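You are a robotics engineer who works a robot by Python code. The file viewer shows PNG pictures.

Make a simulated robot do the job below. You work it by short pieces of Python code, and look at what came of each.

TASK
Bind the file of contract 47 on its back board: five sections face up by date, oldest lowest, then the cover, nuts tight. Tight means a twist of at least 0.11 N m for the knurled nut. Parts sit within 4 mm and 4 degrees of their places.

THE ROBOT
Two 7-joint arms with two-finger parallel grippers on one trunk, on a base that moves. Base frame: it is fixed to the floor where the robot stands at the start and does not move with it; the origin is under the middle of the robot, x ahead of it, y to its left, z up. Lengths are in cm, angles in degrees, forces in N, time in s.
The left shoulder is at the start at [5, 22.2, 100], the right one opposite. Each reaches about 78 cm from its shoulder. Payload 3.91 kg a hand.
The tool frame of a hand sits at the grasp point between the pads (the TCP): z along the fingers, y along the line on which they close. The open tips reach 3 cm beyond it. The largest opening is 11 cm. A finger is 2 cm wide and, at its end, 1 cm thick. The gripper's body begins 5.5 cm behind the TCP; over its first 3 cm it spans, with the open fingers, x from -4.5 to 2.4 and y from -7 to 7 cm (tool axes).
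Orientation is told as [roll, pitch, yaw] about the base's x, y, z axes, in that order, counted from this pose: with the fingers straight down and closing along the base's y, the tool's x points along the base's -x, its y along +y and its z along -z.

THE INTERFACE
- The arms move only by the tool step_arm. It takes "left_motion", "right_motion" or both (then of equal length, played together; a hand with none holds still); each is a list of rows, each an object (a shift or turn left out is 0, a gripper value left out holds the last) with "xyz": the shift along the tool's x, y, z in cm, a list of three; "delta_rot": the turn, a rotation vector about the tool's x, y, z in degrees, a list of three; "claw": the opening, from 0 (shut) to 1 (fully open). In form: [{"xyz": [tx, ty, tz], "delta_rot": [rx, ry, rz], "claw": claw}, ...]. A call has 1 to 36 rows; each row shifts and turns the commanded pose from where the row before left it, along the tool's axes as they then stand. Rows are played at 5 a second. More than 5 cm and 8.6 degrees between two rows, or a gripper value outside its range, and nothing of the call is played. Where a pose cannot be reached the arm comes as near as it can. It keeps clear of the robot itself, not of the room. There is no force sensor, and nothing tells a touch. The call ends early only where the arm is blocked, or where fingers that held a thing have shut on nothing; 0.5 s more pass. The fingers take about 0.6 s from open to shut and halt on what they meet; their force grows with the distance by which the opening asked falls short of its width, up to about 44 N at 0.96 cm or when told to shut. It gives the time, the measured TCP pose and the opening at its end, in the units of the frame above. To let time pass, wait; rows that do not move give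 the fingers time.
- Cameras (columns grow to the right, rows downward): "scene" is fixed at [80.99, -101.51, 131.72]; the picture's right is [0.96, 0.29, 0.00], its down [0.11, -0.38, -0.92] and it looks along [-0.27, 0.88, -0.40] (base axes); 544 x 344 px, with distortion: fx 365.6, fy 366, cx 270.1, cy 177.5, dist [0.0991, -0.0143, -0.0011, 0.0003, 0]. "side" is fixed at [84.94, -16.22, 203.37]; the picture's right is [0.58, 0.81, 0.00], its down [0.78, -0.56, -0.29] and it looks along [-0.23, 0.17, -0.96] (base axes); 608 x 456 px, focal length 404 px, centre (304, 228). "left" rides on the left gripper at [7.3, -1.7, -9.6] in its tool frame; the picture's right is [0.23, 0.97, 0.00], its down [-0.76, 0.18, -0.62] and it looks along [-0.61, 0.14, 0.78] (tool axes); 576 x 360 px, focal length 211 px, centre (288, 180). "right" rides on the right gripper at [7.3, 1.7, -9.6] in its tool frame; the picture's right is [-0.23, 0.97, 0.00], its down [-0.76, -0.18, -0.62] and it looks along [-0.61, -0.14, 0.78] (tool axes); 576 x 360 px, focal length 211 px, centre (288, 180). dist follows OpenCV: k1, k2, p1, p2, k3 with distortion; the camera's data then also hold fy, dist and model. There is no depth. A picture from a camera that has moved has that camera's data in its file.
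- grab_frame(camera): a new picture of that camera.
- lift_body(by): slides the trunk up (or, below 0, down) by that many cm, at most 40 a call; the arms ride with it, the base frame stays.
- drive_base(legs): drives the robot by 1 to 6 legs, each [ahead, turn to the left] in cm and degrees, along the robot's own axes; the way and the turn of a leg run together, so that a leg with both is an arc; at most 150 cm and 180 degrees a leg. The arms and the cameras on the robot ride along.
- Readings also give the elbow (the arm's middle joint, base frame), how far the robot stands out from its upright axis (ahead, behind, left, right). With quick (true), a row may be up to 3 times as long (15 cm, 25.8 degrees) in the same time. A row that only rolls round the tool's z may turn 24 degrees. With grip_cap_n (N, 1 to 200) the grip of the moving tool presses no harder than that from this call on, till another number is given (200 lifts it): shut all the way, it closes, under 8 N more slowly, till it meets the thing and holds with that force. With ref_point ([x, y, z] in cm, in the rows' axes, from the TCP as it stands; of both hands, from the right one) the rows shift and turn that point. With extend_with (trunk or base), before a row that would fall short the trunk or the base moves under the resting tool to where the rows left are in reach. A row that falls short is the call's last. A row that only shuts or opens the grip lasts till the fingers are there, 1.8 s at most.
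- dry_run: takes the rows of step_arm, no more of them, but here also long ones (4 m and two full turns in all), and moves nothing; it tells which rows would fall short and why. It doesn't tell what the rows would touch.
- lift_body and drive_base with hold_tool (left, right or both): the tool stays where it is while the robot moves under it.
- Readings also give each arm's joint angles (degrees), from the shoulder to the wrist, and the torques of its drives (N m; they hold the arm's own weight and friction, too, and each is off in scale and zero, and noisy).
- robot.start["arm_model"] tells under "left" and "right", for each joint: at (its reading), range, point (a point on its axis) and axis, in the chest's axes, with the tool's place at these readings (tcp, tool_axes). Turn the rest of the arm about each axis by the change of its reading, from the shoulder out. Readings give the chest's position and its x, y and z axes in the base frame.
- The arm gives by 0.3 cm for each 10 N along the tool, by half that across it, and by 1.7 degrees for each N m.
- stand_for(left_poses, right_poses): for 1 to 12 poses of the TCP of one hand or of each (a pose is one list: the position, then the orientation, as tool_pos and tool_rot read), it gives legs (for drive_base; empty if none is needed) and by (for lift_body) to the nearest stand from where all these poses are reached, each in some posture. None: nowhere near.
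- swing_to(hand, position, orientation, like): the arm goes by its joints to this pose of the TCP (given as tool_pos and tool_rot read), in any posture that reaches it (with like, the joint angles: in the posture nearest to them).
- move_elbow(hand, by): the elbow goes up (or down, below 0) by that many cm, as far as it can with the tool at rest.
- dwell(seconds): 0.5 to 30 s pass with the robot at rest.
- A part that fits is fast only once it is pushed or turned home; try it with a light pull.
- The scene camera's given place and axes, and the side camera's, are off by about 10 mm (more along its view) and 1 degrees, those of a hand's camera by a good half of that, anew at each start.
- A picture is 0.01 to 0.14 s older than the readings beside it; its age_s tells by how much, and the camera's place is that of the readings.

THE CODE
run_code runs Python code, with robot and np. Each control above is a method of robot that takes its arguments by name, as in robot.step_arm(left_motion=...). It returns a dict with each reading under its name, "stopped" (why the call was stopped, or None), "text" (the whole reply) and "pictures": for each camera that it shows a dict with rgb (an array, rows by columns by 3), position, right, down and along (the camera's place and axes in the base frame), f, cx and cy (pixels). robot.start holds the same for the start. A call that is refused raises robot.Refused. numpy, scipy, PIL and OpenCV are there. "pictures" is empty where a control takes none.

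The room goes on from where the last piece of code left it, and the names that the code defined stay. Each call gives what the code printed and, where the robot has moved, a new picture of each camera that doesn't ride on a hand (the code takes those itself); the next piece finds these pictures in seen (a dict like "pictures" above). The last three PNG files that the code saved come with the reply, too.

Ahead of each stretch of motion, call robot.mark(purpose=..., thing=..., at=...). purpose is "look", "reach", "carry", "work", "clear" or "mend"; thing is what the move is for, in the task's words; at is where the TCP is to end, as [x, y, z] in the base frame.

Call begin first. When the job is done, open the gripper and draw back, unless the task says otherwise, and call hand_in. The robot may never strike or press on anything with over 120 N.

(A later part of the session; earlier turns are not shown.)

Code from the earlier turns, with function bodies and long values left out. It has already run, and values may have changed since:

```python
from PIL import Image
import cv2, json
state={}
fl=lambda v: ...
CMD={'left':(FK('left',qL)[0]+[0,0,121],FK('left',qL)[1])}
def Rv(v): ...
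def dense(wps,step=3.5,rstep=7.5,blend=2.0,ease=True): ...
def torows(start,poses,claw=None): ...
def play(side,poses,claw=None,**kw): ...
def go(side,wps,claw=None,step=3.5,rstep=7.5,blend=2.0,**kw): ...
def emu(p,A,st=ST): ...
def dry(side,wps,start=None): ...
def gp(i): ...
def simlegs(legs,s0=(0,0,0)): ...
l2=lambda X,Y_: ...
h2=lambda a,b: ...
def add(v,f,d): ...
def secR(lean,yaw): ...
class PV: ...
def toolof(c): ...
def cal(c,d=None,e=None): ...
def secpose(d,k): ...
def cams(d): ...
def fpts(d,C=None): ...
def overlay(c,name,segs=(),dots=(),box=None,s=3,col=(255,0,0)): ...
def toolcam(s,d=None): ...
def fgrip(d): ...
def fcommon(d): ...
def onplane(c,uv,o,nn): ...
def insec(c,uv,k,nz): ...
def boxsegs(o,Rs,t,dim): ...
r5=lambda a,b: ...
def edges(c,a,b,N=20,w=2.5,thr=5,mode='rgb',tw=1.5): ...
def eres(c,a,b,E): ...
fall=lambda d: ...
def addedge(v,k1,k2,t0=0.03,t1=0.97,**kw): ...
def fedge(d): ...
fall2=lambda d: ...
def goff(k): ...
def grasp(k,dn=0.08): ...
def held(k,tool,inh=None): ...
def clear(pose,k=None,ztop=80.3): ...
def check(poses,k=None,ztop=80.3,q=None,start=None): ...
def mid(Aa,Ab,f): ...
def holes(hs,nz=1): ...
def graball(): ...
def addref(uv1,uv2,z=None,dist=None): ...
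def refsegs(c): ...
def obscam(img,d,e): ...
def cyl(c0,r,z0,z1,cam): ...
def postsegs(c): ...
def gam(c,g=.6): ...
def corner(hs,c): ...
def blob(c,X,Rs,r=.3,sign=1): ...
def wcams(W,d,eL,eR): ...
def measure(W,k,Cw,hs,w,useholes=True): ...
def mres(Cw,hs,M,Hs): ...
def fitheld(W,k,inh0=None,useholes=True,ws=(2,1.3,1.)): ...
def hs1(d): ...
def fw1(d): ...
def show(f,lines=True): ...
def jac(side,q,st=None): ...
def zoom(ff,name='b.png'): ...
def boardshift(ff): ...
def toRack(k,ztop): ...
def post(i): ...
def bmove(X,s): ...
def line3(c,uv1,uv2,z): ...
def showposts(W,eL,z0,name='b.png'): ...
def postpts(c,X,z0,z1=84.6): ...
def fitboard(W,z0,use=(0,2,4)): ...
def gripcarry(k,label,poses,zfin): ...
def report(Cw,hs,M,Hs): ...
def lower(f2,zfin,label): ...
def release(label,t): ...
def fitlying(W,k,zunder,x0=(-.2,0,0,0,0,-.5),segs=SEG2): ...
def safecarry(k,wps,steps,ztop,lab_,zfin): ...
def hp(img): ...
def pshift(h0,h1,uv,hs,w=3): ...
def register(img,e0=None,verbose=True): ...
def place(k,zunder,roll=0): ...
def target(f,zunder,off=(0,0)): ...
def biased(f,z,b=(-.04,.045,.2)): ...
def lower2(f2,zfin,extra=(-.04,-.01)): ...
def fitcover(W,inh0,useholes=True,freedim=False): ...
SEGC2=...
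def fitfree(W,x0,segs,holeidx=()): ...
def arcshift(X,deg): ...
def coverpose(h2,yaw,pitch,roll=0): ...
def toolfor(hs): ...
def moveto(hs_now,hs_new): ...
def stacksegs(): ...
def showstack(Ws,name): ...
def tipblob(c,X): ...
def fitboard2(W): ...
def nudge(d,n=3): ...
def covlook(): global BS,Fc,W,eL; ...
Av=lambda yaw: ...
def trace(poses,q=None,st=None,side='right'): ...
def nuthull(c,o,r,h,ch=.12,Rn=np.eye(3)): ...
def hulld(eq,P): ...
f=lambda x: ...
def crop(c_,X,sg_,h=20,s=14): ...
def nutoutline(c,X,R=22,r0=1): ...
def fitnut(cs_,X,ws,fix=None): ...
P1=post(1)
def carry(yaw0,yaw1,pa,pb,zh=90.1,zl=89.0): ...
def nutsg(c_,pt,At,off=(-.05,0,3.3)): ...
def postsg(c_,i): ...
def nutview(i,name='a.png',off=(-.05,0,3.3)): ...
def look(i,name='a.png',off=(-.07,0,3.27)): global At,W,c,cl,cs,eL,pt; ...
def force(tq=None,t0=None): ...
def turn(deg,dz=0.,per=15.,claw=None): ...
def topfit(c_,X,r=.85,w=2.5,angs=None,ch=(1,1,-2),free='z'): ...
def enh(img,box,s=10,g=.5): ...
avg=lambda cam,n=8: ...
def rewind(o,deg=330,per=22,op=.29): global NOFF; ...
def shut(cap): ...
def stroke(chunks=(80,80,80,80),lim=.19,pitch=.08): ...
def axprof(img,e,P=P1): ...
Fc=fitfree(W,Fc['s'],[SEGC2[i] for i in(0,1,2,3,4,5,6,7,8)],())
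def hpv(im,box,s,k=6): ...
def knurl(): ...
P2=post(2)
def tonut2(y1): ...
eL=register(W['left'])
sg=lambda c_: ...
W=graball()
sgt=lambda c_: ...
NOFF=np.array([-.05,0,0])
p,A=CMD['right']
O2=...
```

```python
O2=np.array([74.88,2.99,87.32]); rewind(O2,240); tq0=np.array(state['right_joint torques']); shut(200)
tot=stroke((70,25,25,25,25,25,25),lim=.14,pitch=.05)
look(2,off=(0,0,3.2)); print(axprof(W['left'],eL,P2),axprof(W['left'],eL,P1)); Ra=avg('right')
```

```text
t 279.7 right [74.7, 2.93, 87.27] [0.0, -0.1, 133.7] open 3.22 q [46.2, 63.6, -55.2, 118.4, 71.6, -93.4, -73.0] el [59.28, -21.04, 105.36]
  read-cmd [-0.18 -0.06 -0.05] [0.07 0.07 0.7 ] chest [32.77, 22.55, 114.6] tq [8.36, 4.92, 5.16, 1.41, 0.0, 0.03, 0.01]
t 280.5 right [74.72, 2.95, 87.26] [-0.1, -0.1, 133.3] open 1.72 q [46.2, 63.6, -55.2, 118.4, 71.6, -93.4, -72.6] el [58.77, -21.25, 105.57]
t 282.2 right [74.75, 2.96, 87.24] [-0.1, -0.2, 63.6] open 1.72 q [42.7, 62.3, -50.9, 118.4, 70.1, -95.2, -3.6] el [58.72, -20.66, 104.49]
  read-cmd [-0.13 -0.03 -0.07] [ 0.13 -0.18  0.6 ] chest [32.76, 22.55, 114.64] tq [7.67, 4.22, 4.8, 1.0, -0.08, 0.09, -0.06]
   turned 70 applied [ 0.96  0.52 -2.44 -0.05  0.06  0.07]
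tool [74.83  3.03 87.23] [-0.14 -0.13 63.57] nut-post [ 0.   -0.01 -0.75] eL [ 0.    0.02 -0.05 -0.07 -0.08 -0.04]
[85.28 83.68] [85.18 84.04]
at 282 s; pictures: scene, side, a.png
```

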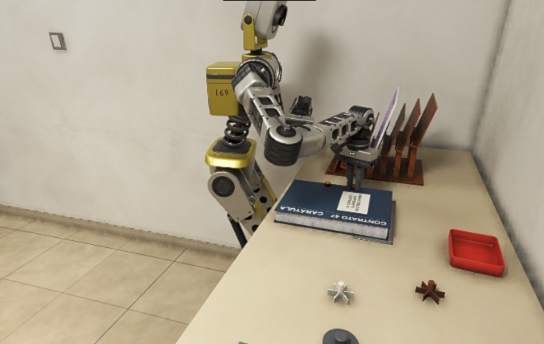

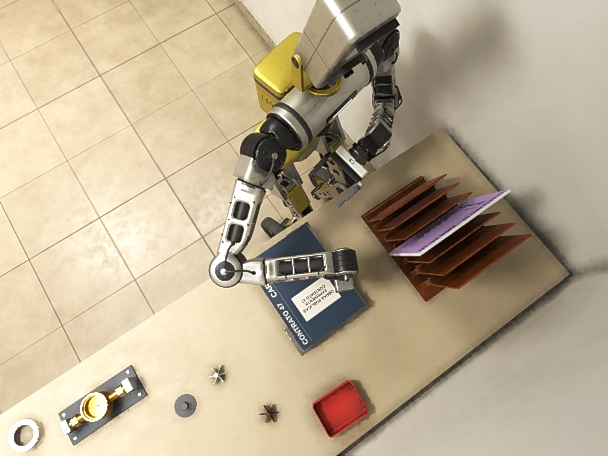

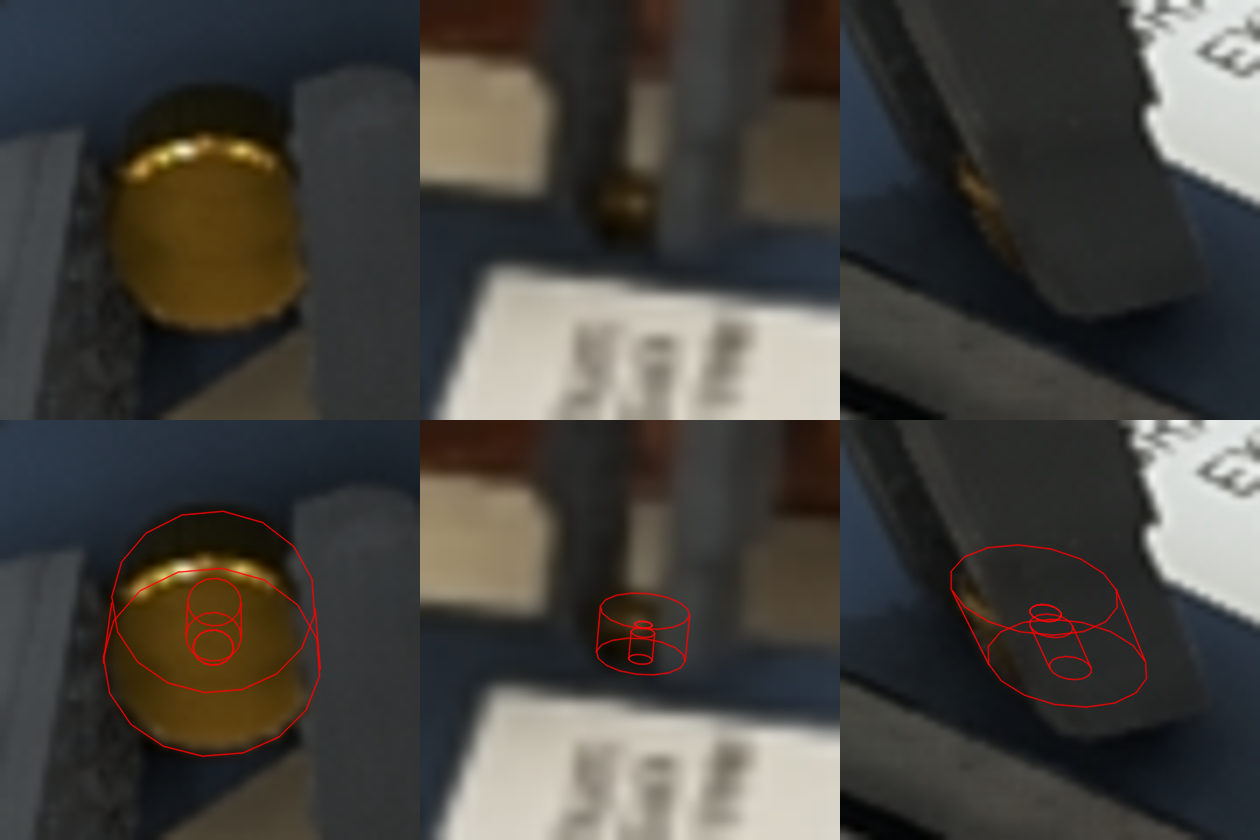

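```python
for i in range(6):
    turn(26,-.003,13); tot+=26; print('   turned',tot,'applied',force())
    if state['right_joint torques'][6]>.14: break
look(2,off=(0,0,3.2)); print(axprof(W['left'],eL,P2),axprof(W['left'],eL,P1)); Ra=avg('right')
```

```text
t 283.0 right [74.85, 3.06, 87.3] [-0.1, -0.1, 37.5] open 1.72 q [40.8, 61.5, -48.5, 118.3, 69.3, -96.4, 22.2] el [58.54, -21.11, 103.99]
  read-cmd [-0.03  0.07 -0.01] [-0.02 -0.14  0.5 ] chest [32.76, 22.56, 114.63] tq [6.91, 4.19, 4.72, 1.7, 0.05, -0.04, 0.08]
   turned 96 applied [-1.17  0.76 -2.11 -0.11 -0.11 -0.07]
t 283.7 right [74.85, 3.05, 87.29] [0.0, -0.1, 11.2] open 1.72 q [38.8, 60.6, -45.9, 118.3, 68.4, -97.8, 47.9] el [58.53, -20.68, 103.13]
  read-cmd [-0.03  0.06 -0.01] [ 0.02 -0.1   0.2 ] chest [32.75, 22.56, 114.63] tq [7.06, 4.14, 4.88, 1.53, -0.02, -0.01, 0.09]
   turned 122 applied [-0.63  0.73 -2.02 -0.11 -0.08 -0.08]
t 284.5 right [74.85, 3.04, 87.29] [-0.1, -0.2, -14.5] open 1.72 q [37.9, 60.3, -44.8, 118.5, 67.9, -98.3, 73.4] el [58.36, -20.7, 102.78]
  read-cmd [-0.03  0.05 -0.01] [-0.15 -0.17  0.5 ] chest [32.78, 22.56, 114.63] tq [6.49, 4.24, 4.37, 2.13, 0.3, -0.31, 0.11]
   turned 148 applied [-3.4   0.44 -1.6  -0.14 -0.15 -0.1 ]
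t 285.3 right [74.82, 3.04, 87.28] [-0.1, -0.4, -40.0] open 1.73 q [35.8, 59.0, -42.1, 118.4, 66.9, -100.0, 98.3] el [58.27, -20.38, 101.95]
  read-cmd [-0.06  0.05 -0.02] [-0.34 -0.24  1.  ] chest [32.75, 22.56, 114.63] tq [6.79, 4.28, 4.96, 1.76, 0.01, 0.02, 0.38]
   turned 174 applied [-1.62  1.09 -1.76 -0.11 -0.19 -0.36]
tool [74.82  3.01 87.2 ] [ -0.09  -0.32 -40.  ] nut-post [-0.01 -0.05 -0.78] eL [-0.01  0.02 -0.05 -0.08 -0.09 -0.04]
[85.13 83.98] [85.18 84.01]
at 285 s; pictures: scene, side, a.png
```

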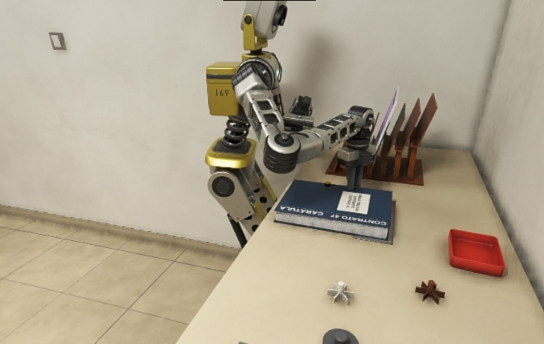

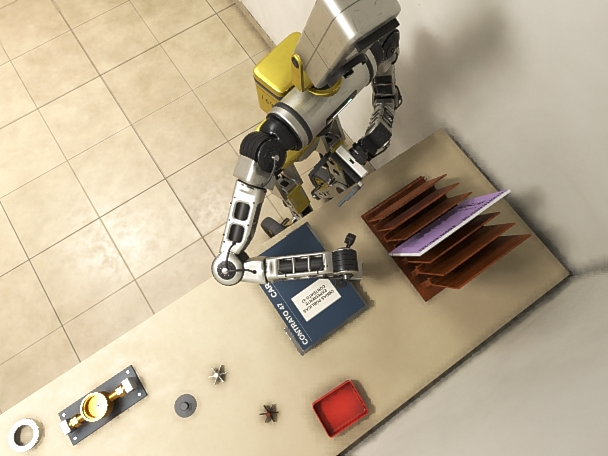

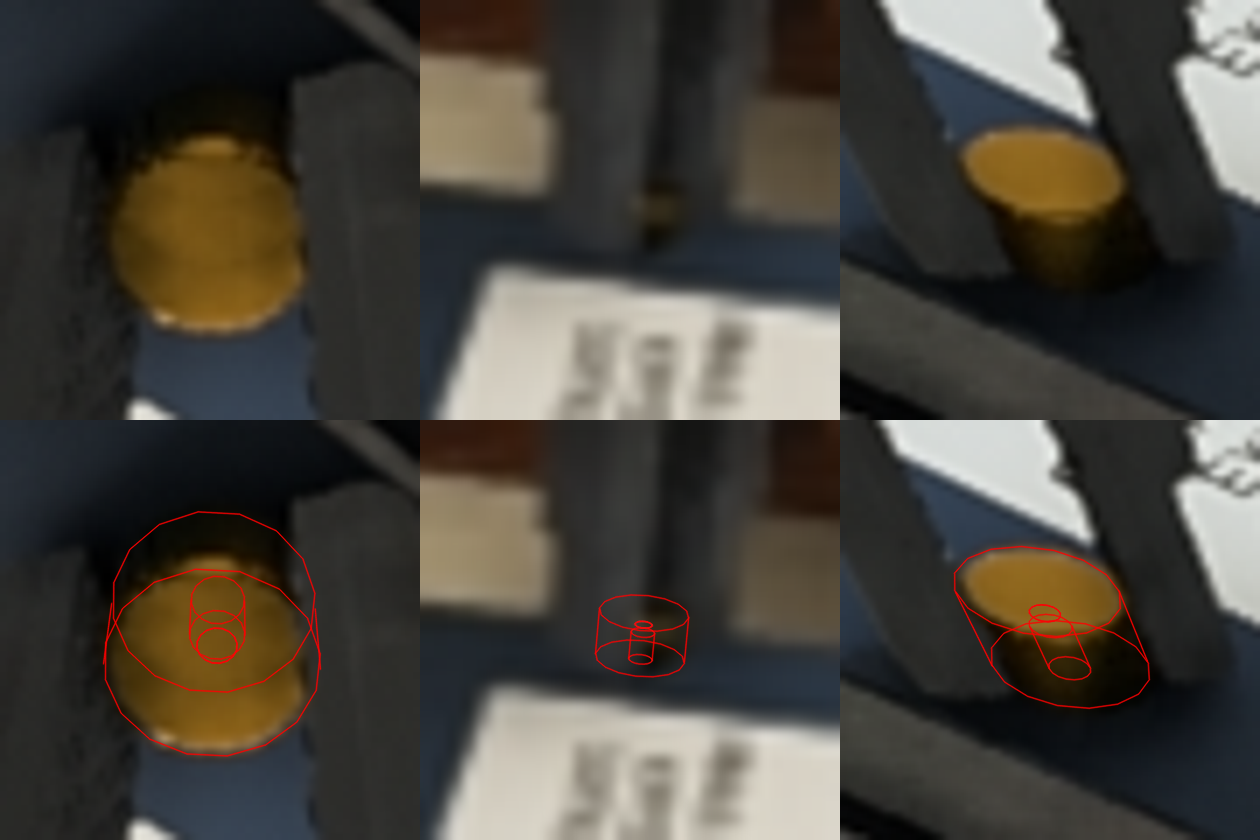

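```python
p,A=CMD['right']; pe=np.array([62,-22,98.])
poses=dense([CMD['right'],(p+[0,0,4],A),(pe,Av(-20))],3.2,8,2); print(dry('right',poses)['text'][:100]); check(poses,None,83.95)
robot.mark(purpose='clear',thing='bound file of contract 47',at=fl(pe))
play('right',[CMD['right']]+poses,claw=[.35,.4,.6]+[1.0]*(len(poses)-2))
W=graball(); eL=register(W['left'])
Fc=fitfree(W,Fc['s'],SEGC2,())
print(axprof(W['left'],eL,P1),axprof(W['left'],eL,P2))
Image.fromarray(np.vstack([enh(avg('left'),(0,0,320,180),4,.6),enh(avg('scene'),(256,160,416,255),8,.7)])).save('a.png')
showstack([W],'b.png')
```

```text
every row is in reach
13 rows {'sec': (10.2, 0), 'rest': (9.9, 0), 'table': (4.5, 0), 'posts': (-0.1, 0), 'stack': (0.6, 0), 'left': (8.8, 0), 'body': (19.8, 7)}
 qmin [  34.   60.  -66.  119.   69. -102.   29.] qmax [ 50. 130. -36. 130. 106. -69. 100.] end [ 50. 130. -66. 124. 106. -69.  29.] self 21.1
t 288.7 right [62.02, -22.11, 97.98] [0.0, -0.2, -19.5] open 10.99 q [42.1, 131.8, -63.4, 124.1, 109.4, -63.8, 26.9] el [35.76, -23.7, 129.01]
  read-cmd [ 0.02 -0.11 -0.02] [-0.07 -0.19  0.5 ] chest [32.73, 22.35, 114.75] tq [-0.03, 6.53, 5.22, -1.46, -0.04, -0.1, 0.11]
reg [ 0.01  0.01 -0.04 -0.05 -0.07 -0.03] [0.94 0.9  0.73 0.99 0.98 0.95 0.97]
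centre off [-0.14  0.06 -0.02 -0.28  0.17  0.39] [0.02 0.03 0.02 0.11 0.17 0.17]
edges 11 worst 2.0 []
holes - tips [-0.2   0.03 -1.15] [-0.21  0.09 -1.16] tilt [-0.28  0.17  0.39]
[85.18 84.04] [85.14 84.01]
at 289 s; pictures: scene, side, a.png, b.png
```

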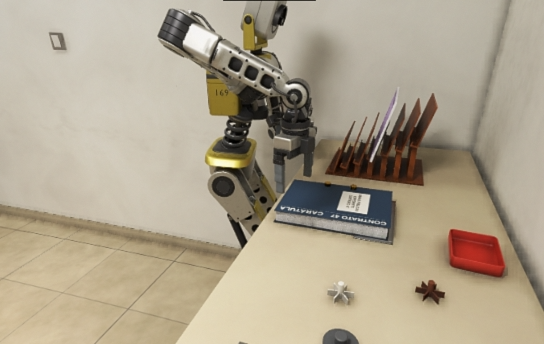

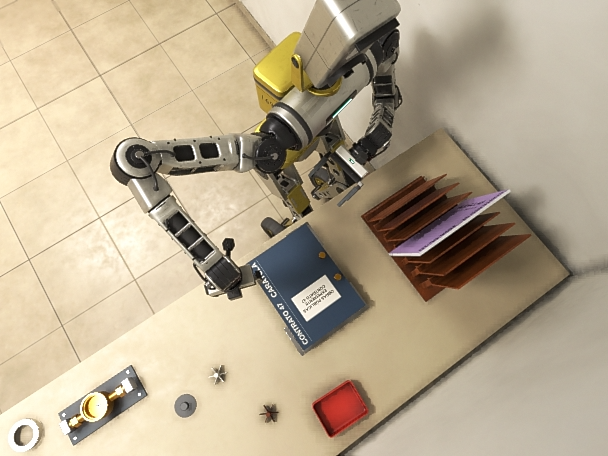

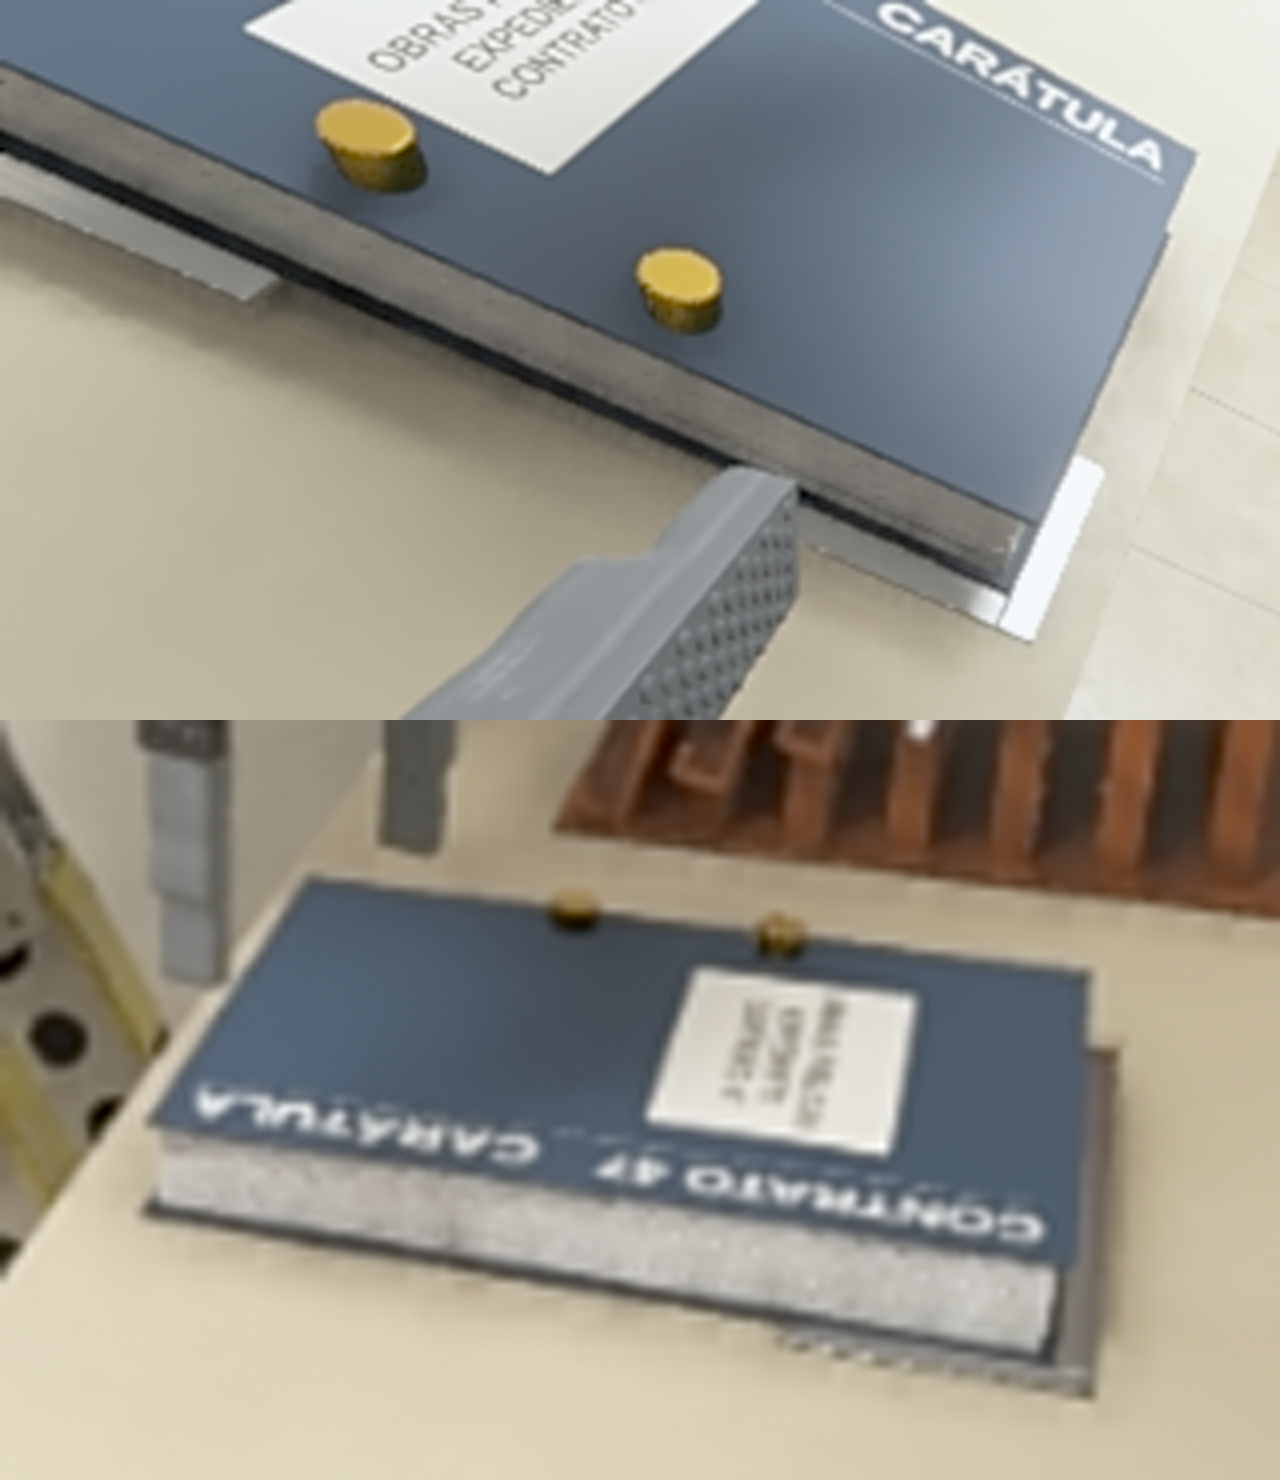

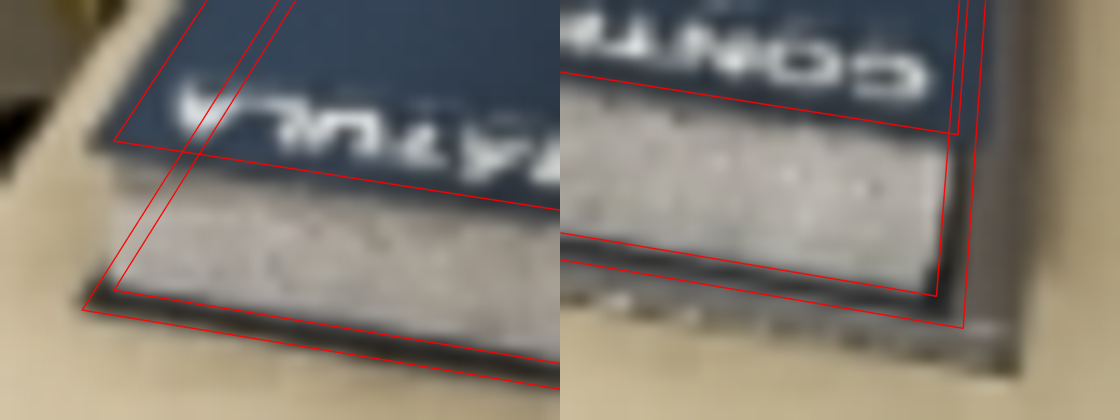

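```python
s0=robot.start['pictures']['side']['rgb'].astype(float); s1=W['side']['rgb'].astype(float)
D=np.clip(128+1.5*(s1-s0),0,255)
Image.fromarray(np.vstack([np.hstack([s0,s1]),np.hstack([D,cv2.resize(W['right']['rgb'].astype(np.uint8),(608,456))])]).astype(np.uint8)).save('a.png')
print(state['left_opening'],state['right_opening'],state['left_tool_pos'],state['right_tool_pos'])
```

```text
11.01 10.99 [52.6, 16.39, 94.54] [62.02, -22.11, 97.98]
at 289 s; pictures: a.png
```

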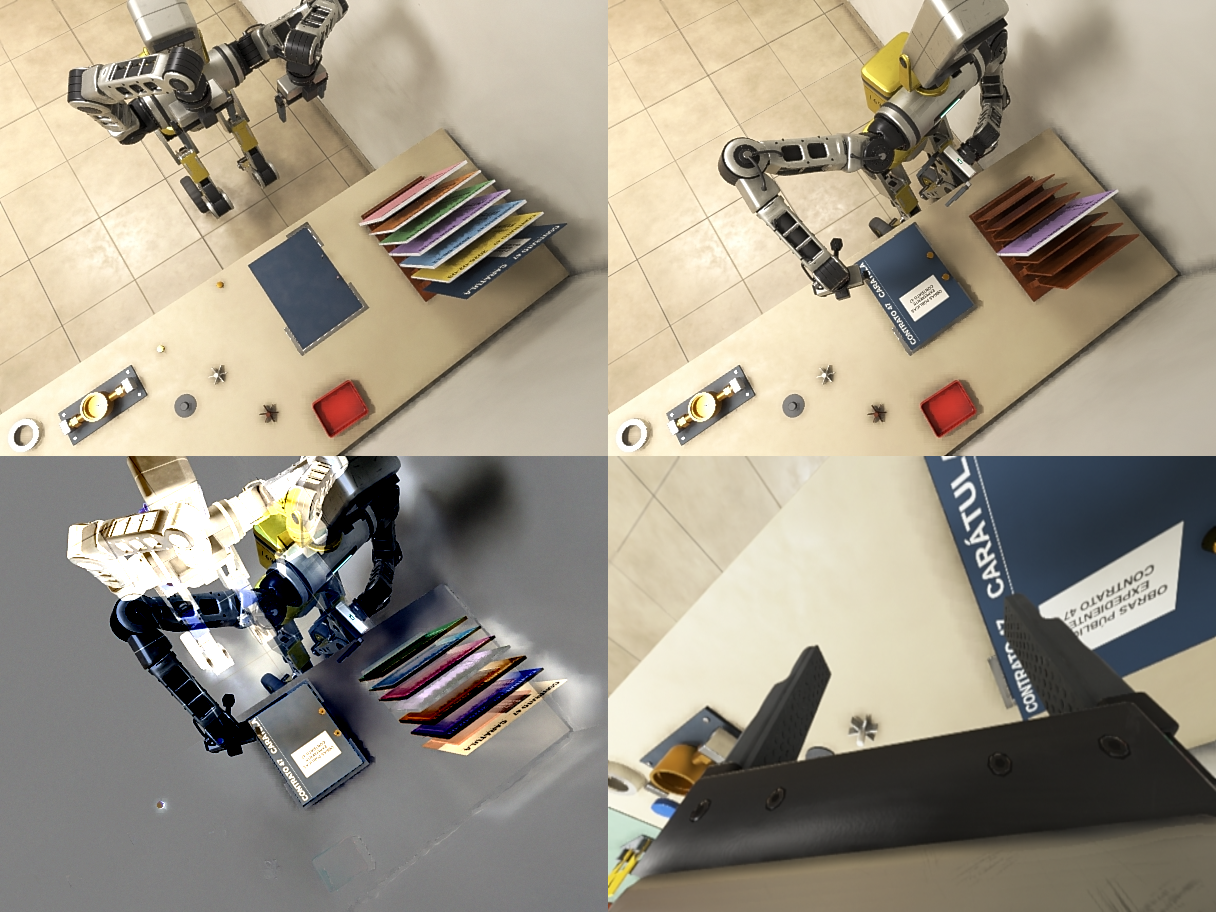

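Request:
hand_in()

```text
Handed in.
```

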